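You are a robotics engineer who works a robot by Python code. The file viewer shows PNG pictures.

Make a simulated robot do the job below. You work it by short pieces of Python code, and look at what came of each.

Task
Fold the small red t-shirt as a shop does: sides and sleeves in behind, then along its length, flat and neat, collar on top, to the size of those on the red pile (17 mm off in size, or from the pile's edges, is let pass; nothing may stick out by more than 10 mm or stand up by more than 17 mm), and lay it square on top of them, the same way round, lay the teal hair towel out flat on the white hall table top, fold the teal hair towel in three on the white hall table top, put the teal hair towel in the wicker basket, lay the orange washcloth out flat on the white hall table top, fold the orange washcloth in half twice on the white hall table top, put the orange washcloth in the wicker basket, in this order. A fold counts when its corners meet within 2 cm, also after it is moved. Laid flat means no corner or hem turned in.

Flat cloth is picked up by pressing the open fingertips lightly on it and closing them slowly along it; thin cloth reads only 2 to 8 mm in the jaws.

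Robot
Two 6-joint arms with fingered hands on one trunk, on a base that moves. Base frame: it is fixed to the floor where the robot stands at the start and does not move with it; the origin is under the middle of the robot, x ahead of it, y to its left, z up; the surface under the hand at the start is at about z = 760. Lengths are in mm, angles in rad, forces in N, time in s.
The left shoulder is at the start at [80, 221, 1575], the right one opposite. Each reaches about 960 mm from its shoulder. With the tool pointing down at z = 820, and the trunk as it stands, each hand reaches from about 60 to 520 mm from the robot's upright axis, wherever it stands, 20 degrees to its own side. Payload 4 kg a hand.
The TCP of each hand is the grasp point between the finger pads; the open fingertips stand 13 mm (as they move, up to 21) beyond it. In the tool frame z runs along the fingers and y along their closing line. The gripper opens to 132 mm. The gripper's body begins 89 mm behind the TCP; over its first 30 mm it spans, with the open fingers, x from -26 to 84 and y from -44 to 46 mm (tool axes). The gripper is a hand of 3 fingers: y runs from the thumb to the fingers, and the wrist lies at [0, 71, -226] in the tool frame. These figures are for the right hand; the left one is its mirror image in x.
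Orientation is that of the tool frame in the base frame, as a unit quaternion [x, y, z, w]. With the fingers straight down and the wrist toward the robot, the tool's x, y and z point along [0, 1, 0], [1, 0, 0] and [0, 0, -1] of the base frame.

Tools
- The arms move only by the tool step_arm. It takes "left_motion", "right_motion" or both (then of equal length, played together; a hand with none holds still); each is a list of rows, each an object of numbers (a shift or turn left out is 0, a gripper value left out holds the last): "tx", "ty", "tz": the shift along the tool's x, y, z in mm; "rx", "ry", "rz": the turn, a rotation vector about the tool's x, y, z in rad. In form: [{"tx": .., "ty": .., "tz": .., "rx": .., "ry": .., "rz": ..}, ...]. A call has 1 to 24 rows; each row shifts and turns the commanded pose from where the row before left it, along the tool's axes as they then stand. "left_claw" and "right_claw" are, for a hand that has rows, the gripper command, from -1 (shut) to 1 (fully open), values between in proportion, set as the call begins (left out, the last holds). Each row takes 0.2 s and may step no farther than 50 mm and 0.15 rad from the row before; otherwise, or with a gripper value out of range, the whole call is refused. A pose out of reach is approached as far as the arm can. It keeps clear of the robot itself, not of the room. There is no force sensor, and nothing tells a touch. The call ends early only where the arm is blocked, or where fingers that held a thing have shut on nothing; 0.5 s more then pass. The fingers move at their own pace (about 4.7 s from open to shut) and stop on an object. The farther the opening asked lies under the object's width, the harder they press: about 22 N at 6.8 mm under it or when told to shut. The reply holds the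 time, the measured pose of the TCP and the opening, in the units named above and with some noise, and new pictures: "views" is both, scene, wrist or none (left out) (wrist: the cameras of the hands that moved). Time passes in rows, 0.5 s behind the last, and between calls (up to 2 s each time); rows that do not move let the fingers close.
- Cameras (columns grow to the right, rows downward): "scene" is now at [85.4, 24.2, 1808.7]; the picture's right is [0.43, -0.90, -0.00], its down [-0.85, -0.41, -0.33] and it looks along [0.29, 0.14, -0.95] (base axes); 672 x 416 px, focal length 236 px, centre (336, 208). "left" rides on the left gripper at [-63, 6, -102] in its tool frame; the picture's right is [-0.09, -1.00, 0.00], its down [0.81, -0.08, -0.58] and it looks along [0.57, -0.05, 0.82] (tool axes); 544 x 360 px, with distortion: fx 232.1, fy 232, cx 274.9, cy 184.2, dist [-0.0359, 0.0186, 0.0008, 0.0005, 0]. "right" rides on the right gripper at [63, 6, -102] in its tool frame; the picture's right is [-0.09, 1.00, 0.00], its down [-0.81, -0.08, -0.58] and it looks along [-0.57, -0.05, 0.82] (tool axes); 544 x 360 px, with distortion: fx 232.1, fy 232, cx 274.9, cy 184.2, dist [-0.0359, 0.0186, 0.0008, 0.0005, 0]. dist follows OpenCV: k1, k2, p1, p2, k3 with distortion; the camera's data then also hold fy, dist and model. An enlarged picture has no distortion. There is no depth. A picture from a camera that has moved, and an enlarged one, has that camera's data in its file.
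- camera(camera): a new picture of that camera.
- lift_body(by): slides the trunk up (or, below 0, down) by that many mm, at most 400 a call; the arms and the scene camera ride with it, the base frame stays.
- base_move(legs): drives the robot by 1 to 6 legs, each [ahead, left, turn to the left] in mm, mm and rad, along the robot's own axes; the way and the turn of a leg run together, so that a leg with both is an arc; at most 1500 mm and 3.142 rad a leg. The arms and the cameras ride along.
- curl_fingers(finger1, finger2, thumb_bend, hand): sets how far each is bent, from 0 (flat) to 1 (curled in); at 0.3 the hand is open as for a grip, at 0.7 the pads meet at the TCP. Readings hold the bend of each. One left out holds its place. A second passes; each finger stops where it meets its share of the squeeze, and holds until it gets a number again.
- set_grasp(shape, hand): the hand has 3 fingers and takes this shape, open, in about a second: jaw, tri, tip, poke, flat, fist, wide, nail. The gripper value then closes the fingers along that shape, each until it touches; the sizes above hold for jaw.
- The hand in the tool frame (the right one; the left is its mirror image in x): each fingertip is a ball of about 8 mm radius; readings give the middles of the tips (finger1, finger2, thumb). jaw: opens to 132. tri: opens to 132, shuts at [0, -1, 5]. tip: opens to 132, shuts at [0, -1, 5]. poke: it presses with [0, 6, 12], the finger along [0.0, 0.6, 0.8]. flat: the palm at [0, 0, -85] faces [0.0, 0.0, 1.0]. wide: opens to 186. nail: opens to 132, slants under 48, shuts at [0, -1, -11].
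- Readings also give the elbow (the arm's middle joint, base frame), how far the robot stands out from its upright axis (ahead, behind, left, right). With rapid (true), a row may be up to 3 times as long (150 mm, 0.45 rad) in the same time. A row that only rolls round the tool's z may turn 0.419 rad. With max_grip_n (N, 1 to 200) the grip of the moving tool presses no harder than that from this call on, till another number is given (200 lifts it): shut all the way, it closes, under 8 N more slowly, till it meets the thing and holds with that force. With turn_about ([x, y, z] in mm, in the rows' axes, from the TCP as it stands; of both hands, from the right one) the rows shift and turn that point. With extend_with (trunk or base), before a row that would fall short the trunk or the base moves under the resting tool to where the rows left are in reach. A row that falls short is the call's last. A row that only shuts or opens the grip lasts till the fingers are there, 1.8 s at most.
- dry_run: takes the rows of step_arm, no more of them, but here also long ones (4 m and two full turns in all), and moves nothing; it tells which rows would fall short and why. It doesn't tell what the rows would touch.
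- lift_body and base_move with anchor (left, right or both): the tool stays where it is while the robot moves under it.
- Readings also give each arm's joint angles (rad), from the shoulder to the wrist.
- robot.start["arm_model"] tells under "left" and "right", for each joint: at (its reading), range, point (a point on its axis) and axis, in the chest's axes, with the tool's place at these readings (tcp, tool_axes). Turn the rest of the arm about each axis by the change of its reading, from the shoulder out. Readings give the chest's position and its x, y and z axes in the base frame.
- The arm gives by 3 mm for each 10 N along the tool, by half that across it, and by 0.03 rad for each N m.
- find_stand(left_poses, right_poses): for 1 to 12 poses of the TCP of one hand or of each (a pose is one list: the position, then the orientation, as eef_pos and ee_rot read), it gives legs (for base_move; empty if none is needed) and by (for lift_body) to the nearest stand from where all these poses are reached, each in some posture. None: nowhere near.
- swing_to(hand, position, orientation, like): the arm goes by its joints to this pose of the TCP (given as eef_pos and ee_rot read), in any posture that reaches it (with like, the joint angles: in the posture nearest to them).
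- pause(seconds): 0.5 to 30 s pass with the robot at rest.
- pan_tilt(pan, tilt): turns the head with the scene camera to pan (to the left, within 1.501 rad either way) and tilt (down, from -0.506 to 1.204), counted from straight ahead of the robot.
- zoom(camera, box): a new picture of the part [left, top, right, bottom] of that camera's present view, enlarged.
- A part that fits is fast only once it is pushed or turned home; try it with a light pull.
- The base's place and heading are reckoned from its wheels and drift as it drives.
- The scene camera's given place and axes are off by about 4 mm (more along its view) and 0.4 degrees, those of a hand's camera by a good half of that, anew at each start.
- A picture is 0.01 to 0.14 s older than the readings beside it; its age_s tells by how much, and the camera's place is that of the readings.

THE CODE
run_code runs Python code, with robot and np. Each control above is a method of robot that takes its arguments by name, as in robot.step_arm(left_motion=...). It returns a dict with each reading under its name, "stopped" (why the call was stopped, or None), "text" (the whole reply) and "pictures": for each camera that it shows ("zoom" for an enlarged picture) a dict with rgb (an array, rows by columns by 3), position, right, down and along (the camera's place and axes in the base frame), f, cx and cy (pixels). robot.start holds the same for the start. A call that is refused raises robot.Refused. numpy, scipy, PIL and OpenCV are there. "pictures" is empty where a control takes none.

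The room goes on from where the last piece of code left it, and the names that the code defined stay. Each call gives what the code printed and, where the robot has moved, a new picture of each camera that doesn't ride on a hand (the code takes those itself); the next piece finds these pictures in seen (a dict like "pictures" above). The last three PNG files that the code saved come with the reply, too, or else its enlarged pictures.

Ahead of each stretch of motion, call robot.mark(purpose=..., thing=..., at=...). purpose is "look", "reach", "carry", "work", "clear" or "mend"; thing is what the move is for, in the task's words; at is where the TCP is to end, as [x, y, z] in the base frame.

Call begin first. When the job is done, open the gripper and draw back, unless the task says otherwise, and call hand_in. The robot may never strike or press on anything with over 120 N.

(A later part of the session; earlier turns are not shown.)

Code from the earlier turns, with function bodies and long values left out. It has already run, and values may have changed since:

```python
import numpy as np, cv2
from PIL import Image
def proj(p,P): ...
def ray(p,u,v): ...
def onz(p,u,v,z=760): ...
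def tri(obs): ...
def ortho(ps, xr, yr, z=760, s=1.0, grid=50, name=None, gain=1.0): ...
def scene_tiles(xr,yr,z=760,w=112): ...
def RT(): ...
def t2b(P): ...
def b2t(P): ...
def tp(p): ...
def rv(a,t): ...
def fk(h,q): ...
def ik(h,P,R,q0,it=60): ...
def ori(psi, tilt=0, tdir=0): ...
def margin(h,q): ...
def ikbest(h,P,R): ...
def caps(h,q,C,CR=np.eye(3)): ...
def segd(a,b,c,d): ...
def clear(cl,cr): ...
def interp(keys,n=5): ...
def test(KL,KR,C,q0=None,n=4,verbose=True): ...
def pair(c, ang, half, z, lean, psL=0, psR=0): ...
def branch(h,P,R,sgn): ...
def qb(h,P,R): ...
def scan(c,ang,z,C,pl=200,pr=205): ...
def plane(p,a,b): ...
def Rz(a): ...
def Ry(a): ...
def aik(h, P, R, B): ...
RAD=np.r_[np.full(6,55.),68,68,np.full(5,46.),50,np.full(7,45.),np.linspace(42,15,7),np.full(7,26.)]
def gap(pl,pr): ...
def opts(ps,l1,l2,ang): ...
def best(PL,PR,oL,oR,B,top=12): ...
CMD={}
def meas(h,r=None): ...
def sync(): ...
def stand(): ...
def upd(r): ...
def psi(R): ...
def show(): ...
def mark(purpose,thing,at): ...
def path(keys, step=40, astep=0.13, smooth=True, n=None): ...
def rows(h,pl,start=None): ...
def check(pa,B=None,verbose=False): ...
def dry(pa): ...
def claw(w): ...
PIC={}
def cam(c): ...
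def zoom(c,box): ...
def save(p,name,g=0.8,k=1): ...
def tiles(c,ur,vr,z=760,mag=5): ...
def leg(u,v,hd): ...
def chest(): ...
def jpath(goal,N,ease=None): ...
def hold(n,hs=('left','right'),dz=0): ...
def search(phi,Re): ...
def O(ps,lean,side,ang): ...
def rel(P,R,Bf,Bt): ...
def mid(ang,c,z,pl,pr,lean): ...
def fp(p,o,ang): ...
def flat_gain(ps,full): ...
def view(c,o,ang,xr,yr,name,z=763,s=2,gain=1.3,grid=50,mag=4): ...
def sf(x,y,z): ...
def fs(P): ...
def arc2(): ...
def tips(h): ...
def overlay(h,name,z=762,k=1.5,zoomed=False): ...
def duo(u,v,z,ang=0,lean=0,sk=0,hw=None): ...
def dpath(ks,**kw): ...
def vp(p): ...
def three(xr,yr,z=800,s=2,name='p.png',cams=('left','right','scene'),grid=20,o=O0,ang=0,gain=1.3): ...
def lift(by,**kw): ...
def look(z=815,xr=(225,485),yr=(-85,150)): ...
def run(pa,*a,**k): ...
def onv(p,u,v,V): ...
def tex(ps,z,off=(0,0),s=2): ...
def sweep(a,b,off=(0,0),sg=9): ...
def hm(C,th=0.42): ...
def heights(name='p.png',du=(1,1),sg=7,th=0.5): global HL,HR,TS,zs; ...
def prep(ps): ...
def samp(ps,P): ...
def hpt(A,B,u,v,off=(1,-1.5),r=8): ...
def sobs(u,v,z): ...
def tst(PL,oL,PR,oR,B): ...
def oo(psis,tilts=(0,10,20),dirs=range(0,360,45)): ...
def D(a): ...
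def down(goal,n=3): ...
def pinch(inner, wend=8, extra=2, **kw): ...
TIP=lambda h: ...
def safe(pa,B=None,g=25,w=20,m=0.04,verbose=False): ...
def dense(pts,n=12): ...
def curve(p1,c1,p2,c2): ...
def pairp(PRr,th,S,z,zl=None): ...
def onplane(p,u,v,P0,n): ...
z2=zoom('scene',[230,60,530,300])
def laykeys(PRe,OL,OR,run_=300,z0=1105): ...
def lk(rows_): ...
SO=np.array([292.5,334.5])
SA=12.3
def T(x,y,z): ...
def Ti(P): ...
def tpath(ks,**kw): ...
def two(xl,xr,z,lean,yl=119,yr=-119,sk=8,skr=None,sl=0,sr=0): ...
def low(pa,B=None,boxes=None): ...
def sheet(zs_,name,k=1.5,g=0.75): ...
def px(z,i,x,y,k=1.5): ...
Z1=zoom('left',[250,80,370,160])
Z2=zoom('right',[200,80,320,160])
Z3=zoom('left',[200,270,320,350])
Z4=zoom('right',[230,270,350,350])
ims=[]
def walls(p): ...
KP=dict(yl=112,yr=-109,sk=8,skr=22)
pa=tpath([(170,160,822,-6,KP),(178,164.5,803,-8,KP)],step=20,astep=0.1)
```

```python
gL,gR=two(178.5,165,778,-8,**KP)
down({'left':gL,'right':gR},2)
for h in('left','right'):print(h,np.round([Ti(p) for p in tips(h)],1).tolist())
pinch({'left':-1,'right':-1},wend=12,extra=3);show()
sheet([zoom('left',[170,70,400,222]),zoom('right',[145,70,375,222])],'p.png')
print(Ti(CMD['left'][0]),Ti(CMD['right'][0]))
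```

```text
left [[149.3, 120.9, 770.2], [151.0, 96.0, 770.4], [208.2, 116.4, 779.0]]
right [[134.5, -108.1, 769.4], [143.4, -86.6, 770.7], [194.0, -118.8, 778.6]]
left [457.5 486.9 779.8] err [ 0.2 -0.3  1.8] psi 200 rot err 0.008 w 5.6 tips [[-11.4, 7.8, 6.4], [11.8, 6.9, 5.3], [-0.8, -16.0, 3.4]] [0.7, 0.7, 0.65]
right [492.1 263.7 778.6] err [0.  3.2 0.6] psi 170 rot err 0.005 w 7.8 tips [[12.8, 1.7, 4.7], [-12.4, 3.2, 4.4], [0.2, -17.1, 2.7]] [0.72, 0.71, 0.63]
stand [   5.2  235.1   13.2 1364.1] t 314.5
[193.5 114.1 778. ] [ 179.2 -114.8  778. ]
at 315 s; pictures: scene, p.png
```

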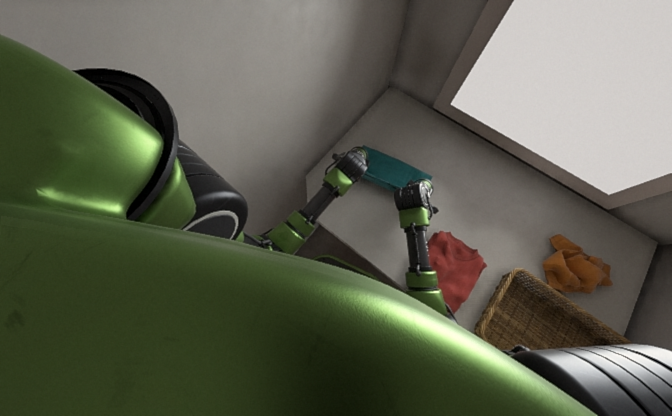

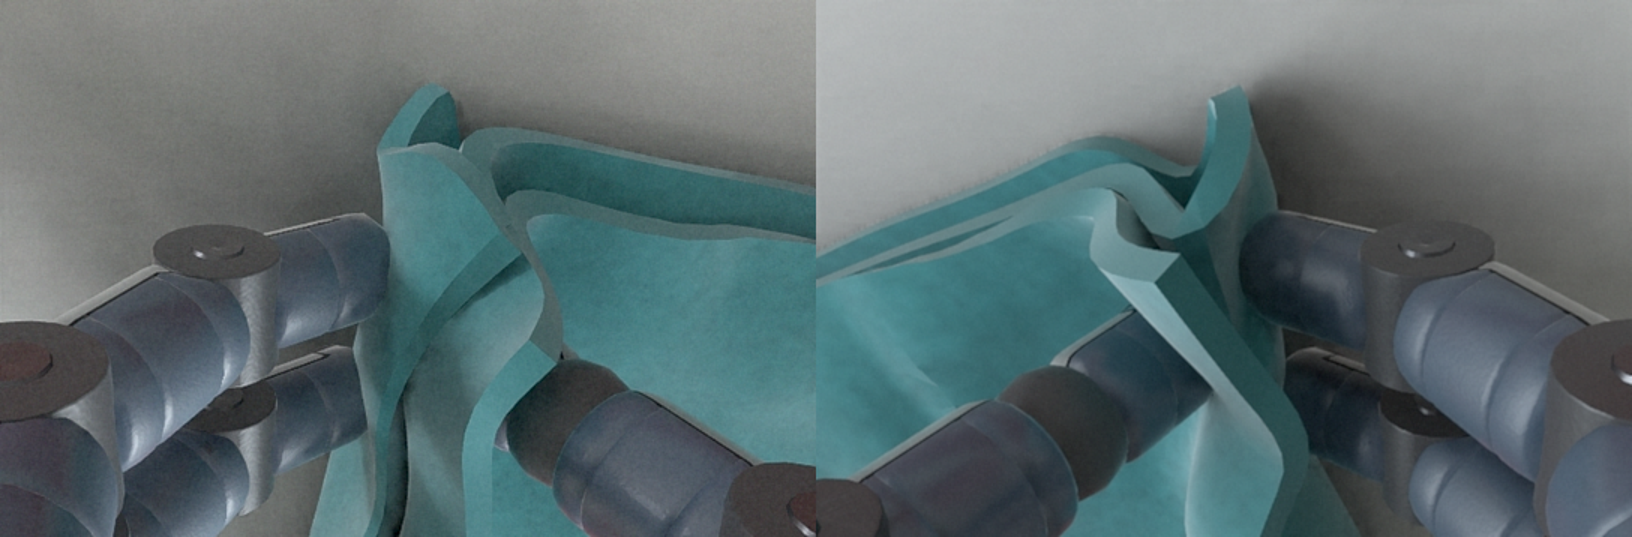

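```python
Bb=(0,44,-20,1454);B0=stand()
SEP=np.linalg.norm(CMD['left'][0]-CMD['right'][0]);print(SEP)
def bask(u,z,ln,vc=-302,pl_=187,pr_=140,ur=None): return (np.array([u,vc+SEP/2,z]),O(pl_,ln,2,0)),(np.array([u if ur is None else ur,vc-SEP/2,z]),O(pr_,ln,2,0))
gl,gr=[rel(*g,Bb,B0) for g in bask(440,950,0)]
print(gl[0],gr[0])
mark('carry','teal hair towel: into the wicker basket',[440,-417,1040])
K1=two(215,203,820,-5,yl=114,yr=-115,sk=8,skr=22);K2=two(262,262,900,-2,yl=100,yr=-129,sk=10,skr=22)
pa=path({'left':[K1[0],K2[0],gl],'right':[K1[1],K2[1],gr]},step=26)
print(np.round([np.linalg.norm(a[0]-b[0]) for a,b in zip(pa['left'],pa['right'])]))
safe(pa);assert low(pa)>20
print(tst(*sum(bask(440,1040,0),()),Bb),tst(*sum(bask(315,797,15),()),Bb))
```

```text
229.37580650956397
[500.  282.8 950. ] [625.7  90.9 950. ]
[229. 229. 229. 229. 229. 229. 230. 230. 230. 230. 229. 229. 229. 229.]
rows 14 margin L 0.24@4 R 0.07@13 gap 65@13 wall 90@1 jump 0.10 0.08
clear of table, pile, basket [86, 225, 406, 86, 82, 168]
L [-0.73, 0.32, 1.81, -0.64, -1.77, -2.18] 0.24 R [0.07, 0.22, 1.96, -0.2, -1.48, -2.93] 0.07 gap 65 wall 39 L [-0.86, 0.16, 1.34, -0.43, -1.41, -1.76] 0.60 R [0.14, -0.04, 1.57, -0.3, -1.06, -2.91] 0.09 gap 53 wall 39
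at 315 s; pictures: none, as the robot has not moved
```

```python
gl,gr=[rel(*g,Bb,B0) for g in bask(440,950,0,pr_=137)]
pa=path({'left':[K1[0],K2[0],gl],'right':[K1[1],K2[1],gr]},step=26);safe(pa)
run(pa);lift(90);show()
sheet([cam('left'),cam('right'),zoom('scene',[320,100,500,240])],'p.png')
```

```text
rows 14 margin L 0.24@4 R 0.12@13 gap 62@13 wall 90@1 jump 0.10 0.08
left [ 501.   280.5 1039.5] err [ 1.  -2.2 -1.4] psi 220 rot err 0.008 w 5.3 tips [[-12.7, 5.7, 5.7], [11.9, 6.2, 5.2], [-0.3, -14.1, 3.1]] [0.71, 0.71, 0.66]
right [ 625.3   93.5 1038.1] err [-0.4  2.6 -2.8] psi 171 rot err 0.007 w 7.8 tips [[12.8, 1.7, 4.7], [-12.0, 5.2, 5.8], [-0.4, -17.8, 1.7]] [0.72, 0.71, 0.63]
stand [   5.3  235.1   13.2 1455. ] t 320.4
at 321 s; pictures: scene
```

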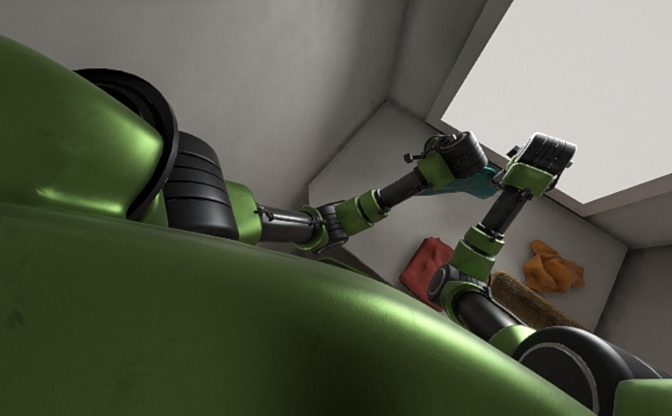

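```python
a=cam('left');b=cam('right');Image.fromarray(np.concatenate([a['rgb'],b['rgb']],1)).resize((1632,540)).save('p.png')
zb=zoom('scene',[390,130,530,230]);save(zb,'s.png',0.7,1)
n_=D(33);print([np.round(onplane(PIC['scene'],a,b,CMD['left'][0]+8*n_,n_)).tolist() for a,b in[(420,195),(455,194),(490,198)]])
```

```text
[[534.0, 245.0, 783.0], [594.0, 152.0, 822.0], [662.0, 47.0, 817.0]]
at 321 s; pictures: p.png, s.png
```

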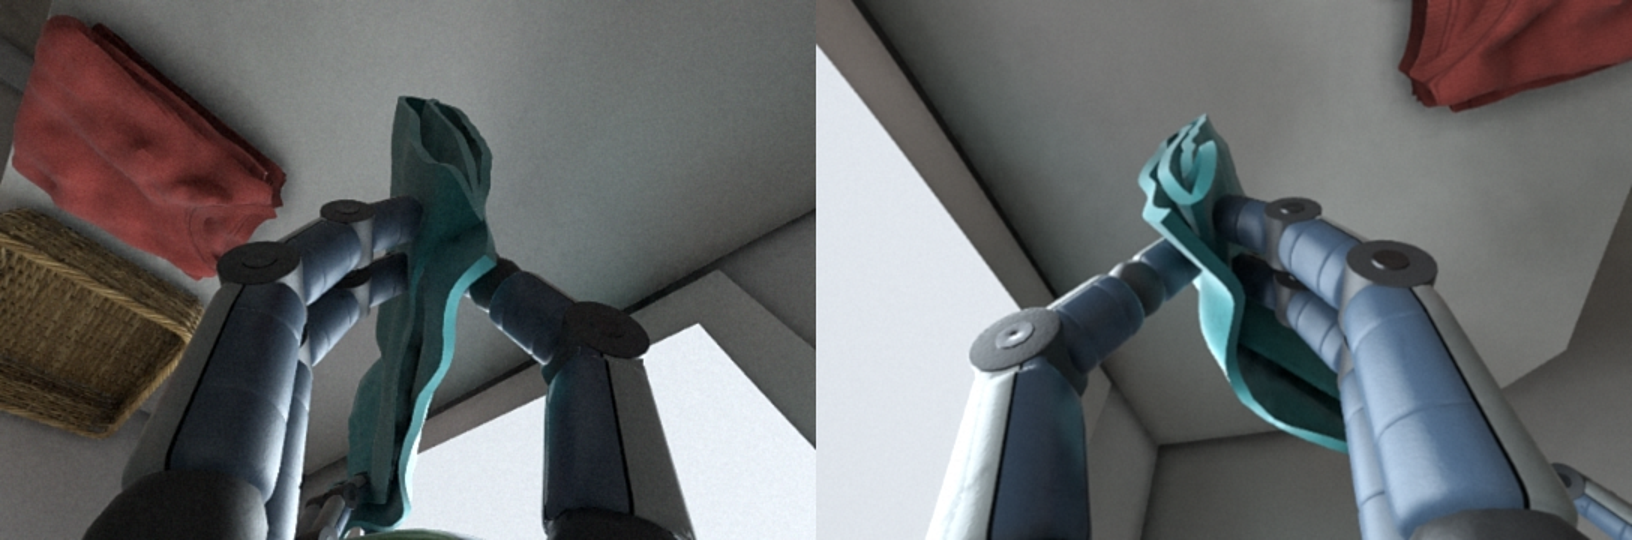

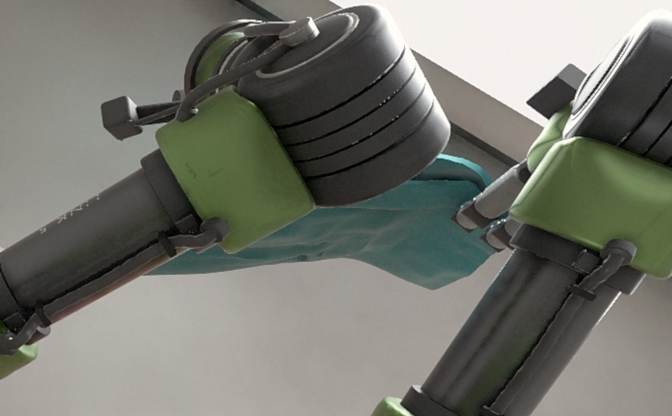

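```python
for q in[(440,290),(478,268)]:print(tri([(b,(1205-816)/1.5,116/1.5),(zb,*q)]))
for z in(870,885,900):print(z,np.round(onz(a,402/1.5,97/1.5,z)),np.round(onz(b,(1205-816)/1.5,116/1.5,z)),np.round(onz(zb,440,290,z)),np.round(onz(zb,148,273,z)),np.round(onz(zb,320,258,z)))
```

```text
(array([633.5,  62.8, 924.8]), [np.float64(0.29936848321369336), np.float64(0.29936848321379195)])
(array([629.5,  59.6, 975.7]), [np.float64(3.64432462887424), np.float64(3.6443246288740863)])
870 [479. 289. 870.] [640.  70. 870.] [673.  47. 870.] [523. 258. 870.] [633. 146. 870.]
885 [478. 291. 885.] [639.  68. 885.] [662.  52. 885.] [515. 258. 885.] [623. 148. 885.]
900 [476. 293. 900.] [637.  66. 900.] [651.  56. 900.] [507. 259. 900.] [613. 150. 900.]
at 321 s; pictures: none, as the robot has not moved
```

```python
upd(robot.base_move(legs=[leg(0,46,-19.5)]));sync();show()
a=cam('left');b=cam('right');Image.fromarray(np.concatenate([a['rgb'],b['rgb']],1)).resize((1632,540)).save('p.png')
three((200,540),(-540,-90),z=768,s=1.2,name='t.png',grid=50,gain=1.6)
three((200,540),(-540,-90),z=842,s=1.2,name='s.png',grid=50,gain=1.6)
```

```text
left [ 439.7 -190.5 1039.7] err [0. 0. 0.] psi 187 rot err 0.000 w 5.0 tips [[-12.7, 5.7, 5.7], [11.9, 6.2, 5.2], [-0.3, -14.1, 3.1]] [0.71, 0.71, 0.66]
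right [ 442.1 -415.4 1038.4] err [0. 0. 0.] psi 138 rot err 0.000 w 7.6 tips [[12.8, 1.7, 4.7], [-12.0, 5.2, 5.8], [0.0, -16.4, 1.4]] [0.72, 0.71, 0.64]
stand [  -1.1   40.6  -19.5 1455. ] t 323.4
at 325 s; pictures: scene, p.png, t.png, s.png
```

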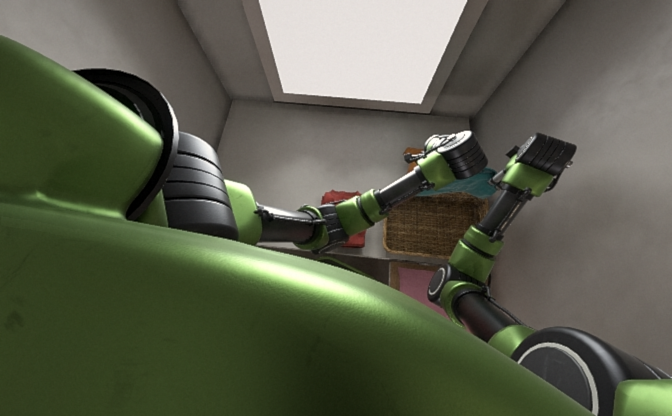

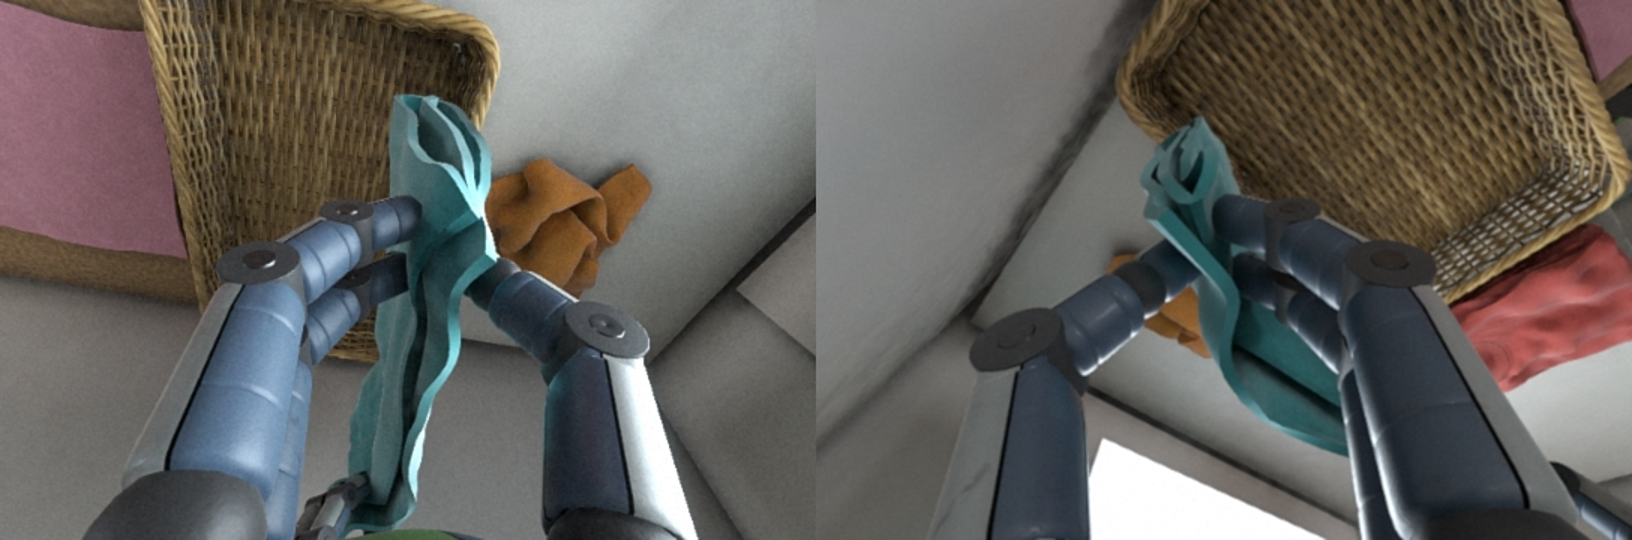

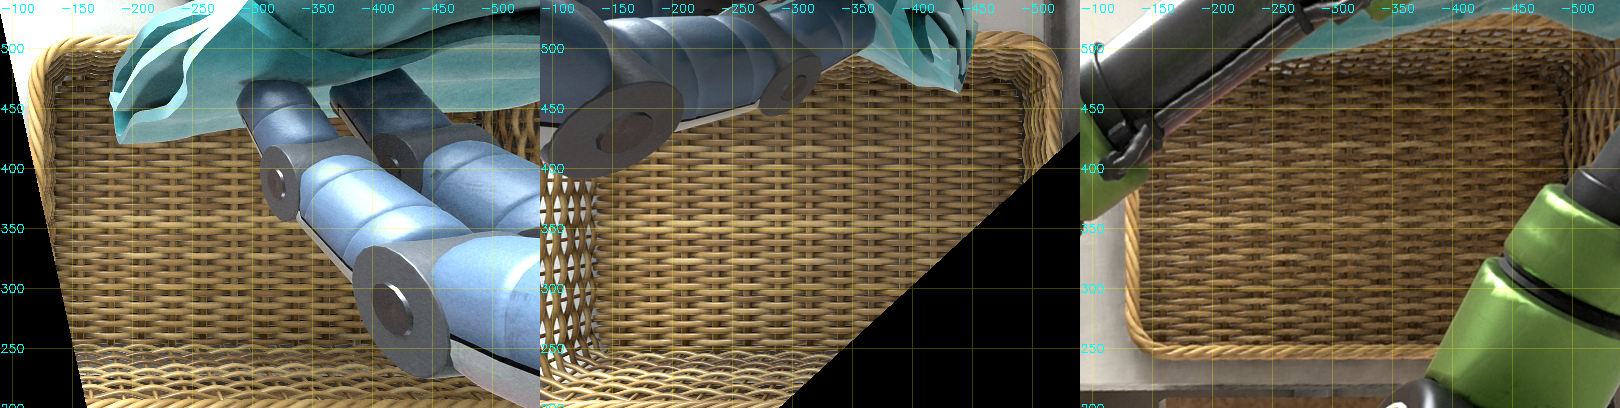

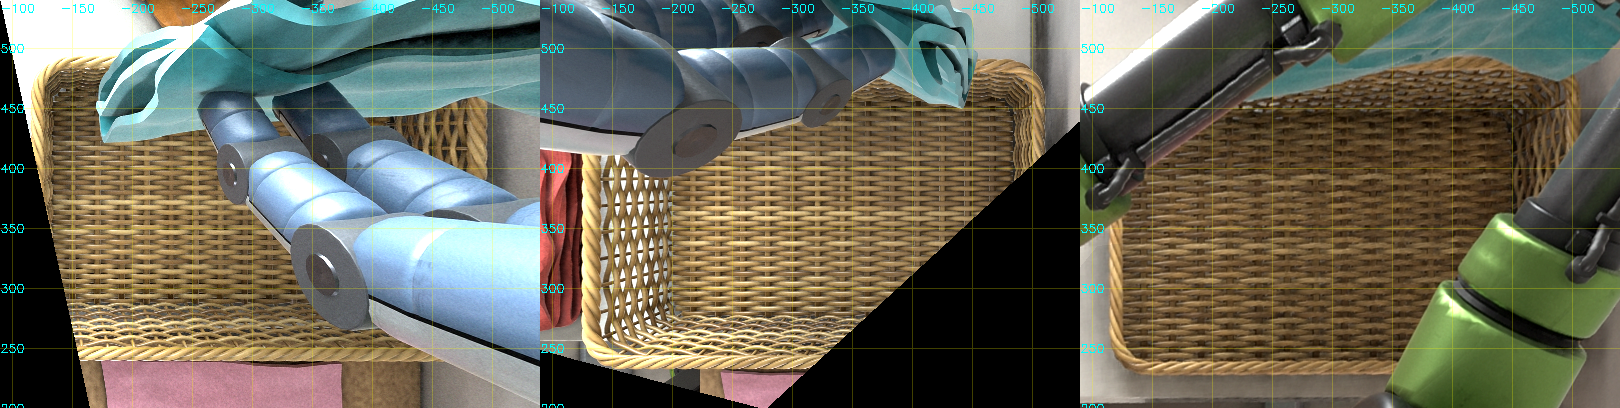

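```python
def bk(ul,ur,z,ln,vc=-304,pl_=187,pr_=138): return (np.array([ul,vc+SEP/2,z]),O(pl_,ln,2,0)),(np.array([ur,vc-SEP/2,z]),O(pr_,ln,2,0))
K=[bk(452,445,975,0),bk(460,448,912,0),bk(420,412,872,0),bk(365,360,828,3),bk(333,330,806,5)]
pa=path({'left':[k[0] for k in K],'right':[k[1] for k in K]},step=26);safe(pa);low(pa)
mark('carry','teal hair towel: into the wicker basket',[322,-418,797])
run(pa);show()
a=cam('left');b=cam('right');Image.fromarray(np.concatenate([a['rgb'],b['rgb']],1)).resize((1632,540)).save('p.png')
three((200,540),(-540,-90),z=780,s=1.2,name='t.png',grid=50,gain=1.6)
```

```text
rows 12 margin L 0.30@0 R 0.13@0 gap 49@11 wall 38@2 jump 0.06 0.07
clear of table, pile, basket [91, 81, -1, 91, 282, -1]
left [ 333.  -190.1  806.5] err [ 0.  -0.8  0.5] psi 187 rot err 0.009 w 5.3 tips [[-12.6, 5.3, 4.9], [11.9, 6.2, 5.2], [-0.3, -14.1, 3.1]] [0.71, 0.71, 0.66]
right [ 330.5 -415.6  805.4] err [ 0.5  3.1 -0.6] psi 138 rot err 0.008 w 7.6 tips [[12.8, 1.7, 4.7], [-12.0, 5.2, 5.8], [0.0, -16.4, 1.4]] [0.72, 0.71, 0.64]
stand [  -1.1   40.6  -19.5 1455.1] t 328.0
at 328 s; pictures: scene, p.png, t.png
```

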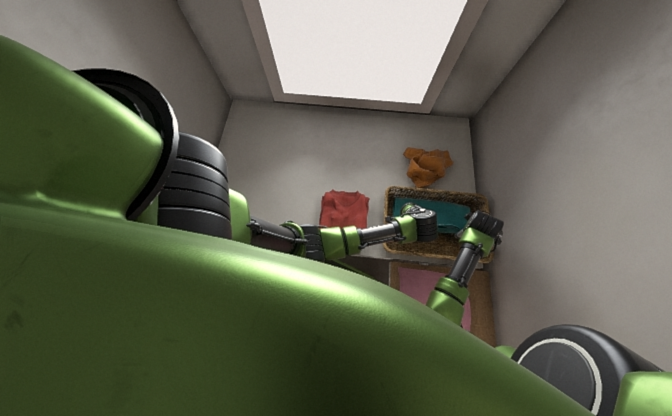

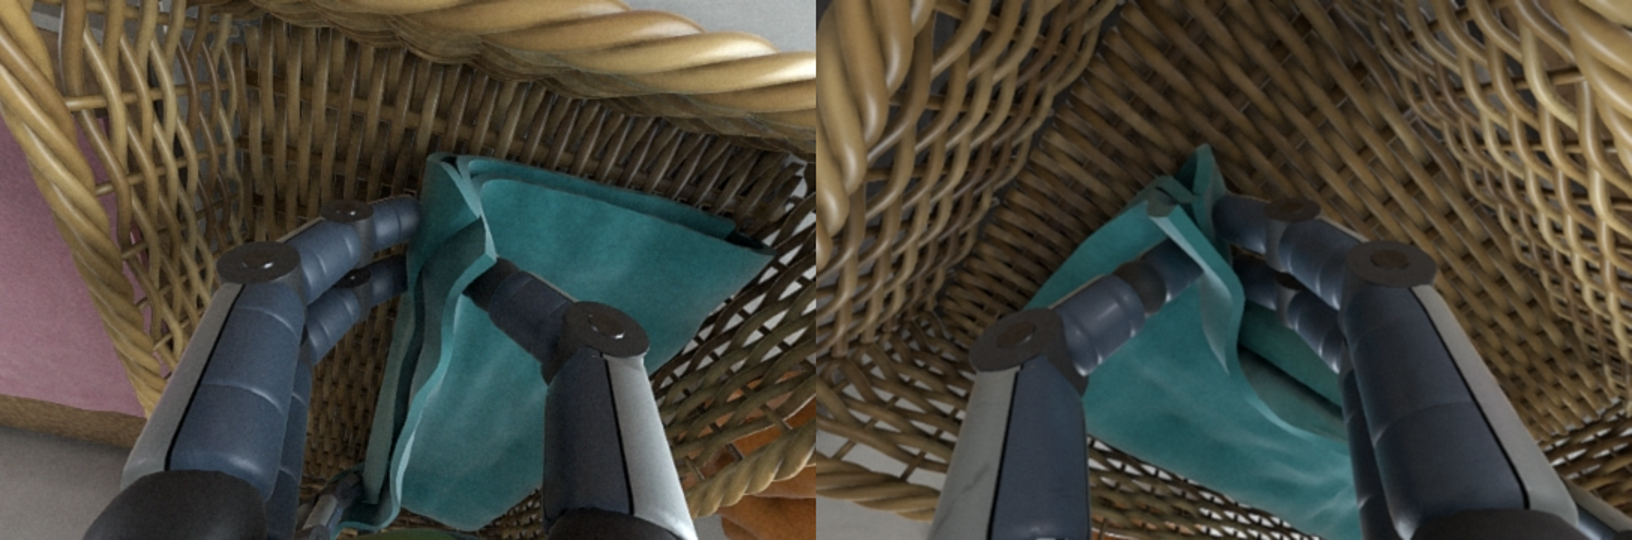

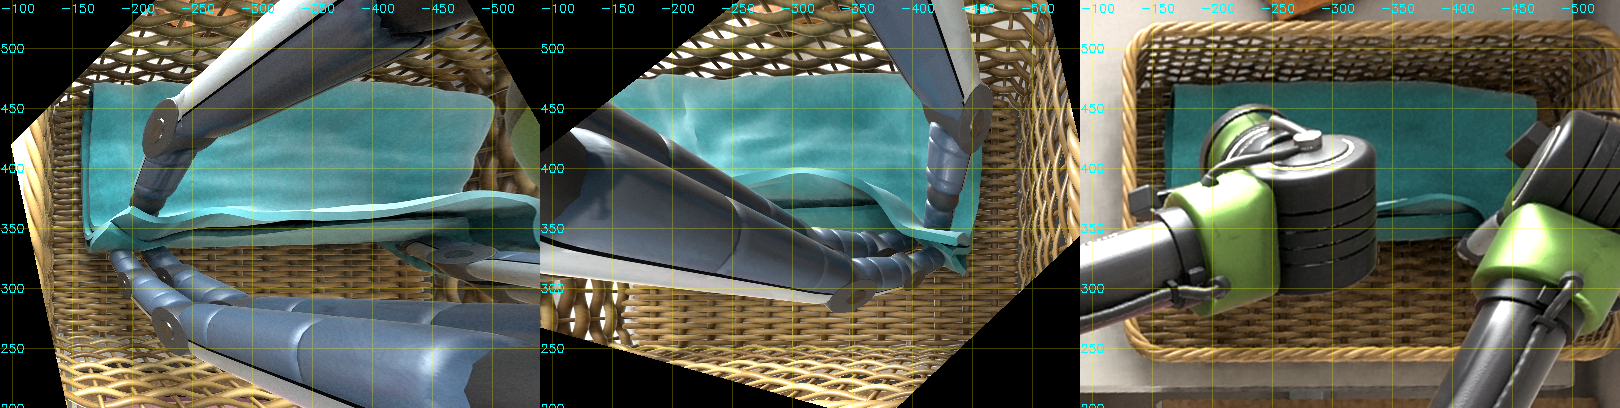

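```python
K=[bk(321,324,797,4)]
pa=path({'left':[k[0] for k in K],'right':[k[1] for k in K]},n=2);safe(pa);run(pa)
mark('clear','teal hair towel',[320,-418,803])
K=[bk(319,322,802,4)]
pa=path({'left':[k[0] for k in K],'right':[k[1] for k in K]},n=6);run(pa,L=38,R=38);show()
a=cam('left');b=cam('right');Image.fromarray(np.concatenate([a['rgb'],b['rgb']],1)).resize((1632,540)).save('p.png')
three((200,540),(-540,-90),z=780,s=1.2,name='t.png',grid=50,gain=1.6)
for h in('left','right'):print(np.round(tips(h)).tolist())
```

```text
rows 2 margin L 0.61@0 R 0.13@1 gap 44@1 wall 39@1 jump 0.02 0.02
left [ 318.8 -188.4  801.9] err [-0.2  0.9 -0.1] psi 187 rot err 0.006 w 38.6 tips [[-12.7, 27.6, 4.8], [11.5, 26.7, 4.2], [-0.7, -29.2, 4.6]] [0.59, 0.58, 0.58]
right [ 322.2 -417.9  802.3] err [0.2 0.8 0.3] psi 138 rot err 0.002 w 29.7 tips [[12.3, 22.7, 5.0], [-11.2, 22.7, 4.9], [-0.2, -22.8, 4.2]] [0.62, 0.61, 0.61]
stand [  -1.1   40.6  -19.5 1455.1] t 331.3
[[290.0, -179.0, 799.0], [294.0, -203.0, 800.0], [347.0, -184.0, 795.0]]
[[297.0, -412.0, 799.0], [313.0, -395.0, 797.0], [339.0, -433.0, 797.0]]
at 332 s; pictures: scene, p.png, t.png
```

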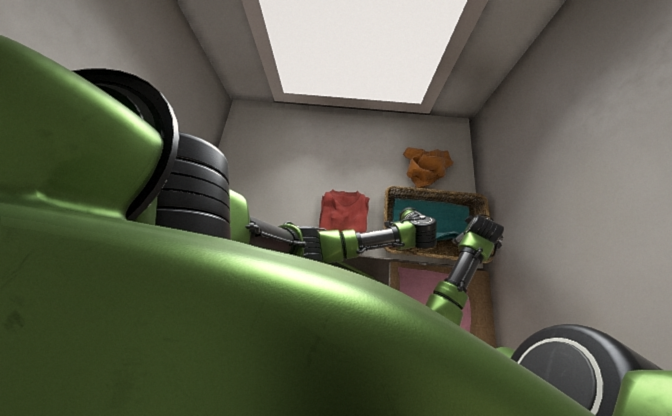

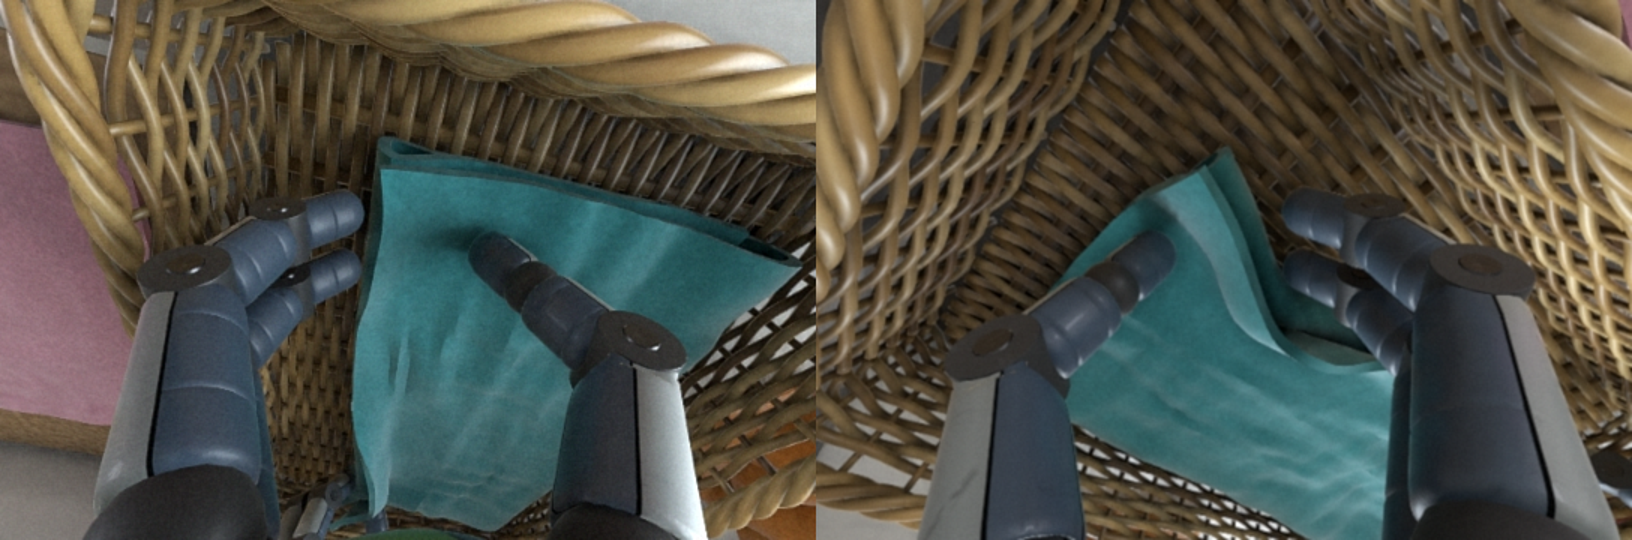

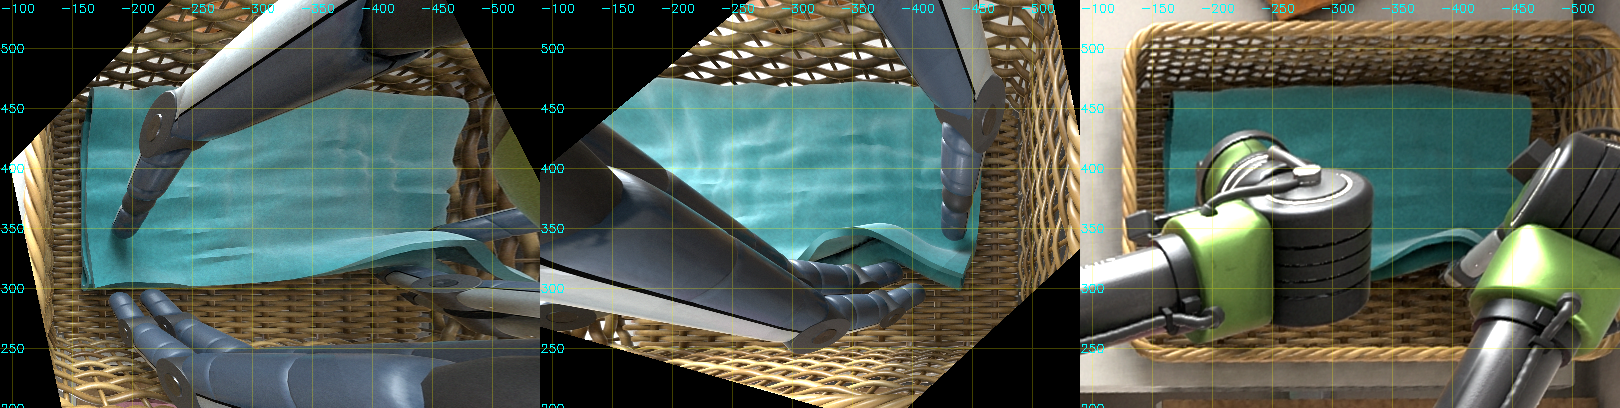

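```python
pL,rL=CMD['left'];pR,rR=CMD['right']
mark('clear','teal hair towel',pR+[20,15,95])
pa=path({'left':[(pL+[-2,0,6],rL),(pL+[0,0,40],rL),(pL+[25,10,95],rL)],'right':[(pR+[-16,0,2],rR),(pR+[-12,0,40],rR),(pR+[20,10,95],rR)]},step=20);safe(pa);run(pa,R=38);show()
a=cam('left');b=cam('right');Image.fromarray(np.concatenate([a['rgb'],b['rgb']],1)).resize((1632,540)).save('p.png')
three((250,500),(-500,-120),z=780,s=1.4,name='t.png',grid=50,gain=1.6)
view('scene',np.array([0.,0.]),0,(500,760),(-460,-170),'s.png',z=775,s=3.6,gain=2.0,grid=50,mag=6)
```

```text
rows 6 margin L 0.41@5 R 0.07@2 gap 48@2 wall 39@0 jump 0.06 0.06
left [ 343.4 -178.4  897.3] err [-0.6  0.9  0.3] psi 187 rot err 0.005 w 38.6 tips [[-12.7, 27.6, 4.8], [11.5, 26.7, 4.2], [-0.7, -29.2, 4.6]] [0.59, 0.58, 0.58]
right [ 342.3 -406.9  897.6] err [0.3 1.8 0.6] psi 138 rot err 0.002 w 37.0 tips [[11.7, 27.5, 5.4], [-11.7, 27.4, 4.8], [-0.5, -27.5, 4.1]] [0.59, 0.59, 0.59]
stand [  -1.1   40.6  -19.5 1455. ] t 333.8
at 334 s; pictures: scene, p.png, t.png, s.png
```

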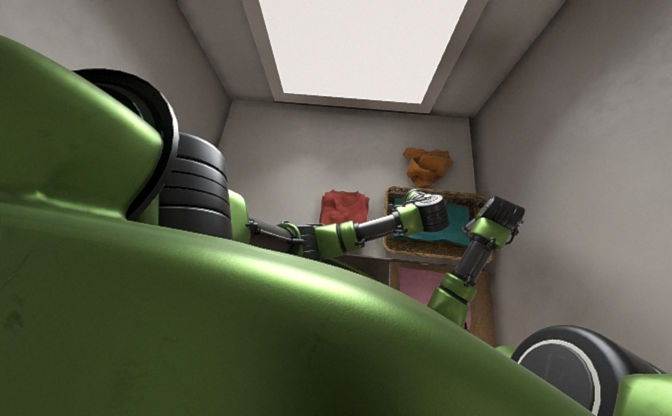

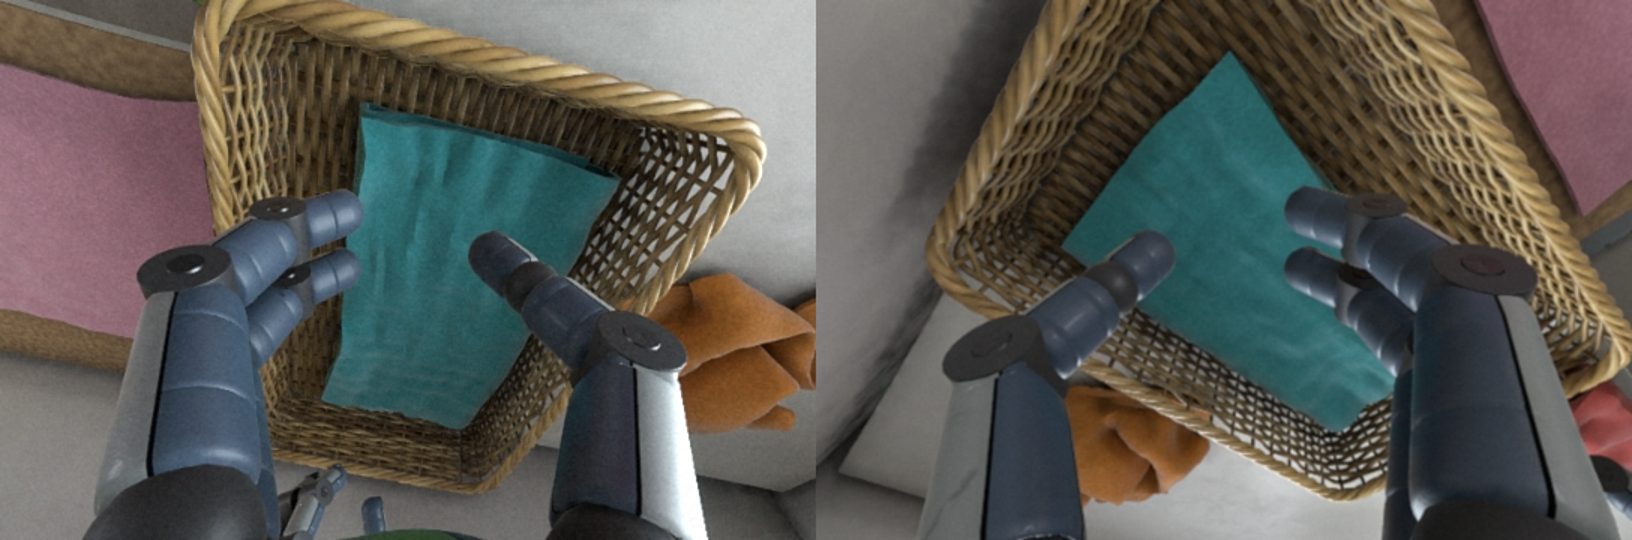

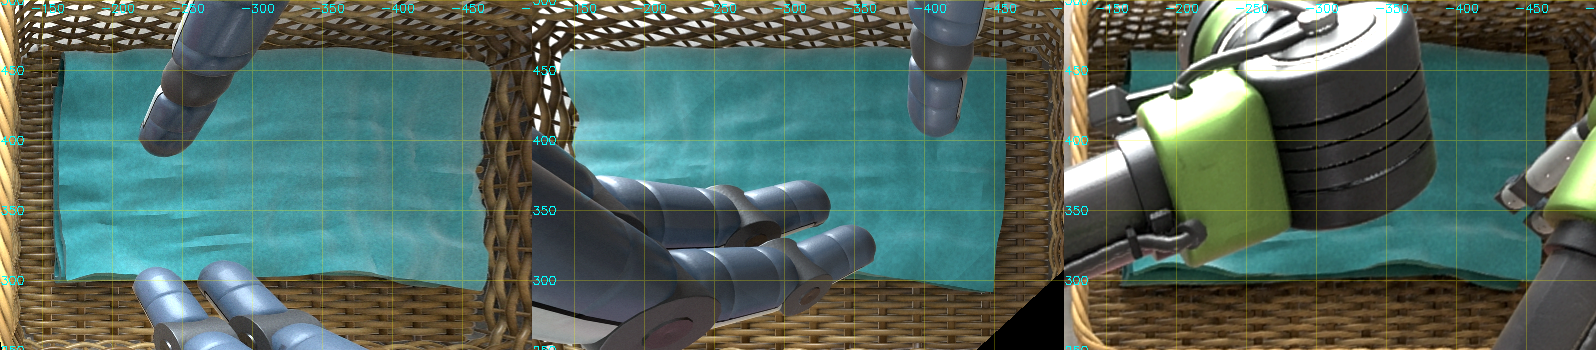

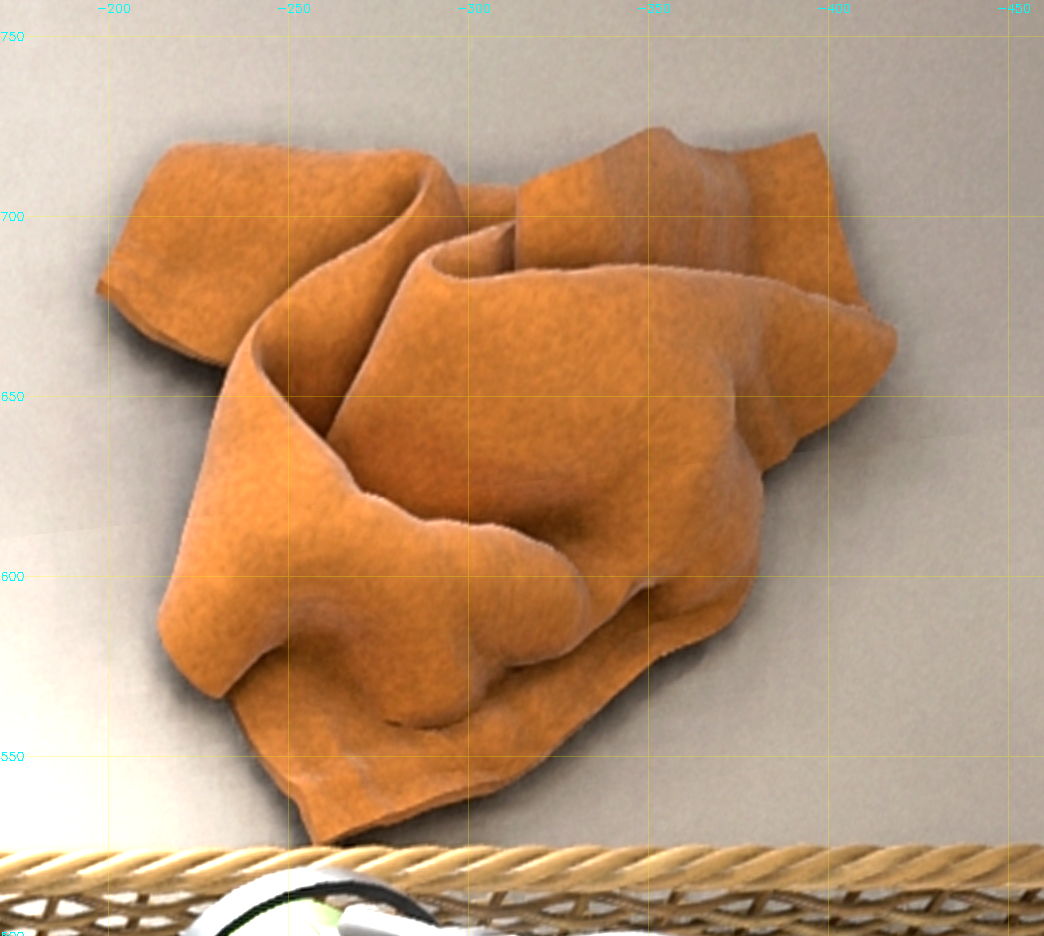

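```python
mark('reach','orange washcloth: corner',[620,-130,860])
pa=path({'left':[([430,-140,905],ori(188,5,60)),([560,-110,885],ori(190,10,130)),([625,-115,850],ori(190,15,150))],'right':[([365,-395,905],ori(136,2,90)),([410,-380,910],ori(134,2,90)),([450,-365,910],ori(132,2,90))]},step=40)
safe(pa);assert low(pa)>20;run(pa);show()
save(cam('left'),'l.png',0.8,2);save(cam('right'),'r.png',0.8,2)
```

```text
rows 8 margin L 0.45@0 R 0.15@0 gap 80@0 wall 55@0 jump 0.17 0.06
clear of table, pile, basket [133, 127, 89, 186, 277, 94]
left [ 624.2 -113.4  849.7] err [-0.8  1.6 -0.3] psi 191 rot err 0.008 w 38.6 tips [[-12.7, 27.6, 4.8], [11.5, 26.7, 4.2], [-0.7, -29.2, 4.6]] [0.59, 0.58, 0.58]
right [ 450.5 -363.1  910.7] err [0.5 1.9 0.7] psi 132 rot err 0.004 w 37.0 tips [[11.7, 27.5, 5.4], [-11.7, 27.4, 4.8], [-0.5, -27.5, 4.1]] [0.59, 0.59, 0.59]
stand [  -1.1   40.6  -19.5 1455.1] t 336.1
at 336 s; pictures: scene, l.png, r.png
```

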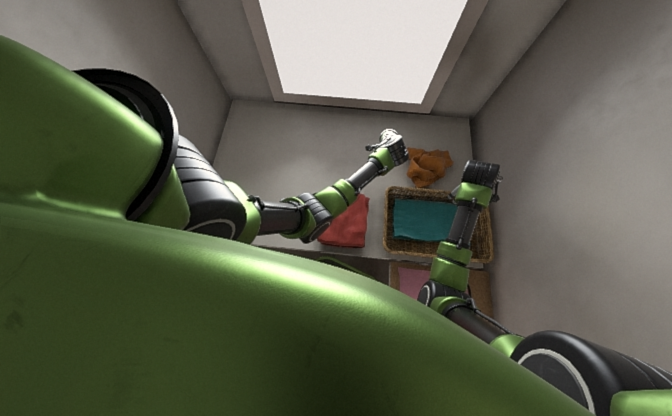

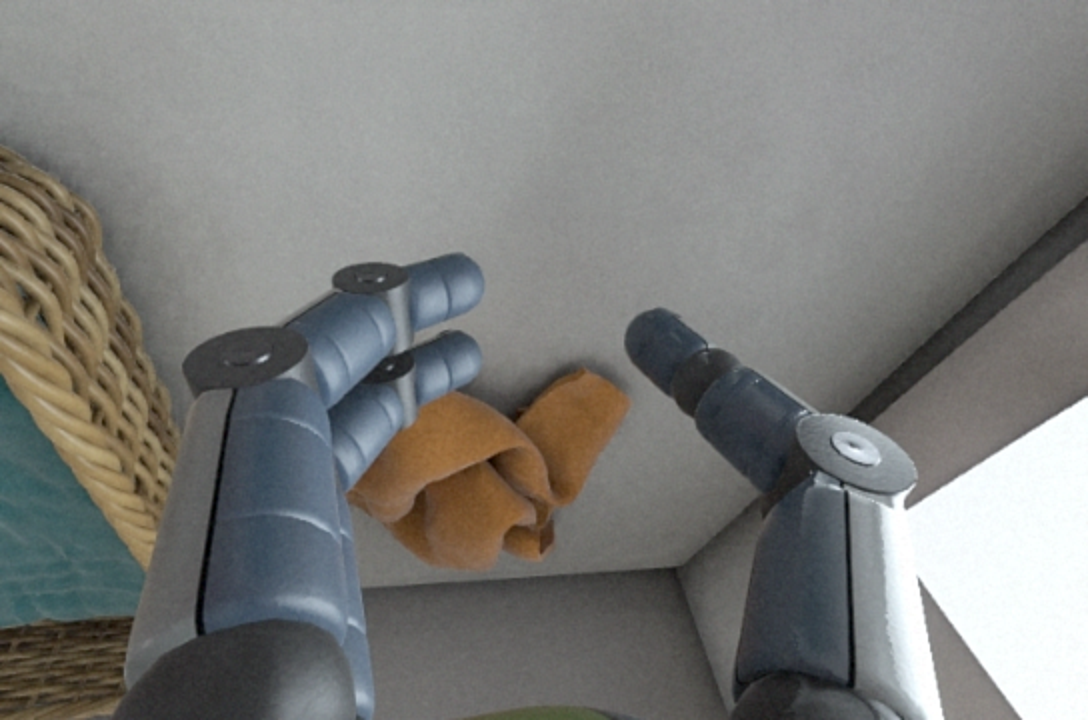

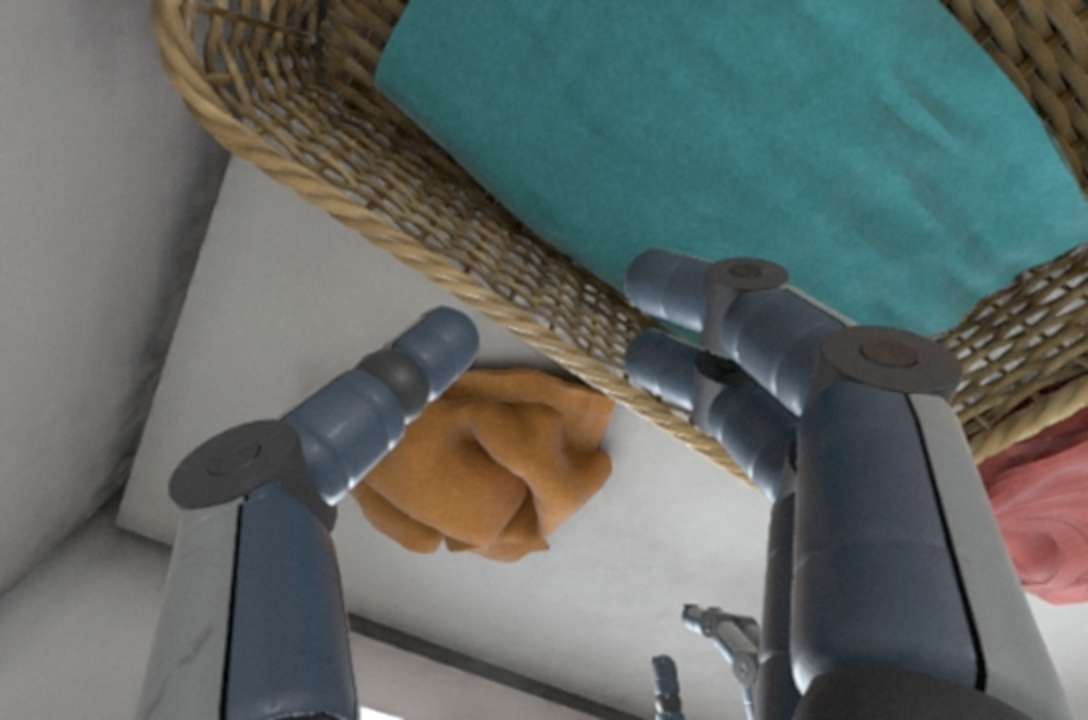

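```python
Z1=zoom('left',[230,170,330,236]);Z2=zoom('left',[190,180,340,290]);Z3=zoom('right',[170,170,330,290]);Z4=zoom('right',[220,240,300,293])
sheet([Z1,Z2,Z3,Z4],'p.png',g=0.65)
```

```text
at 336 s; pictures: p.png
```

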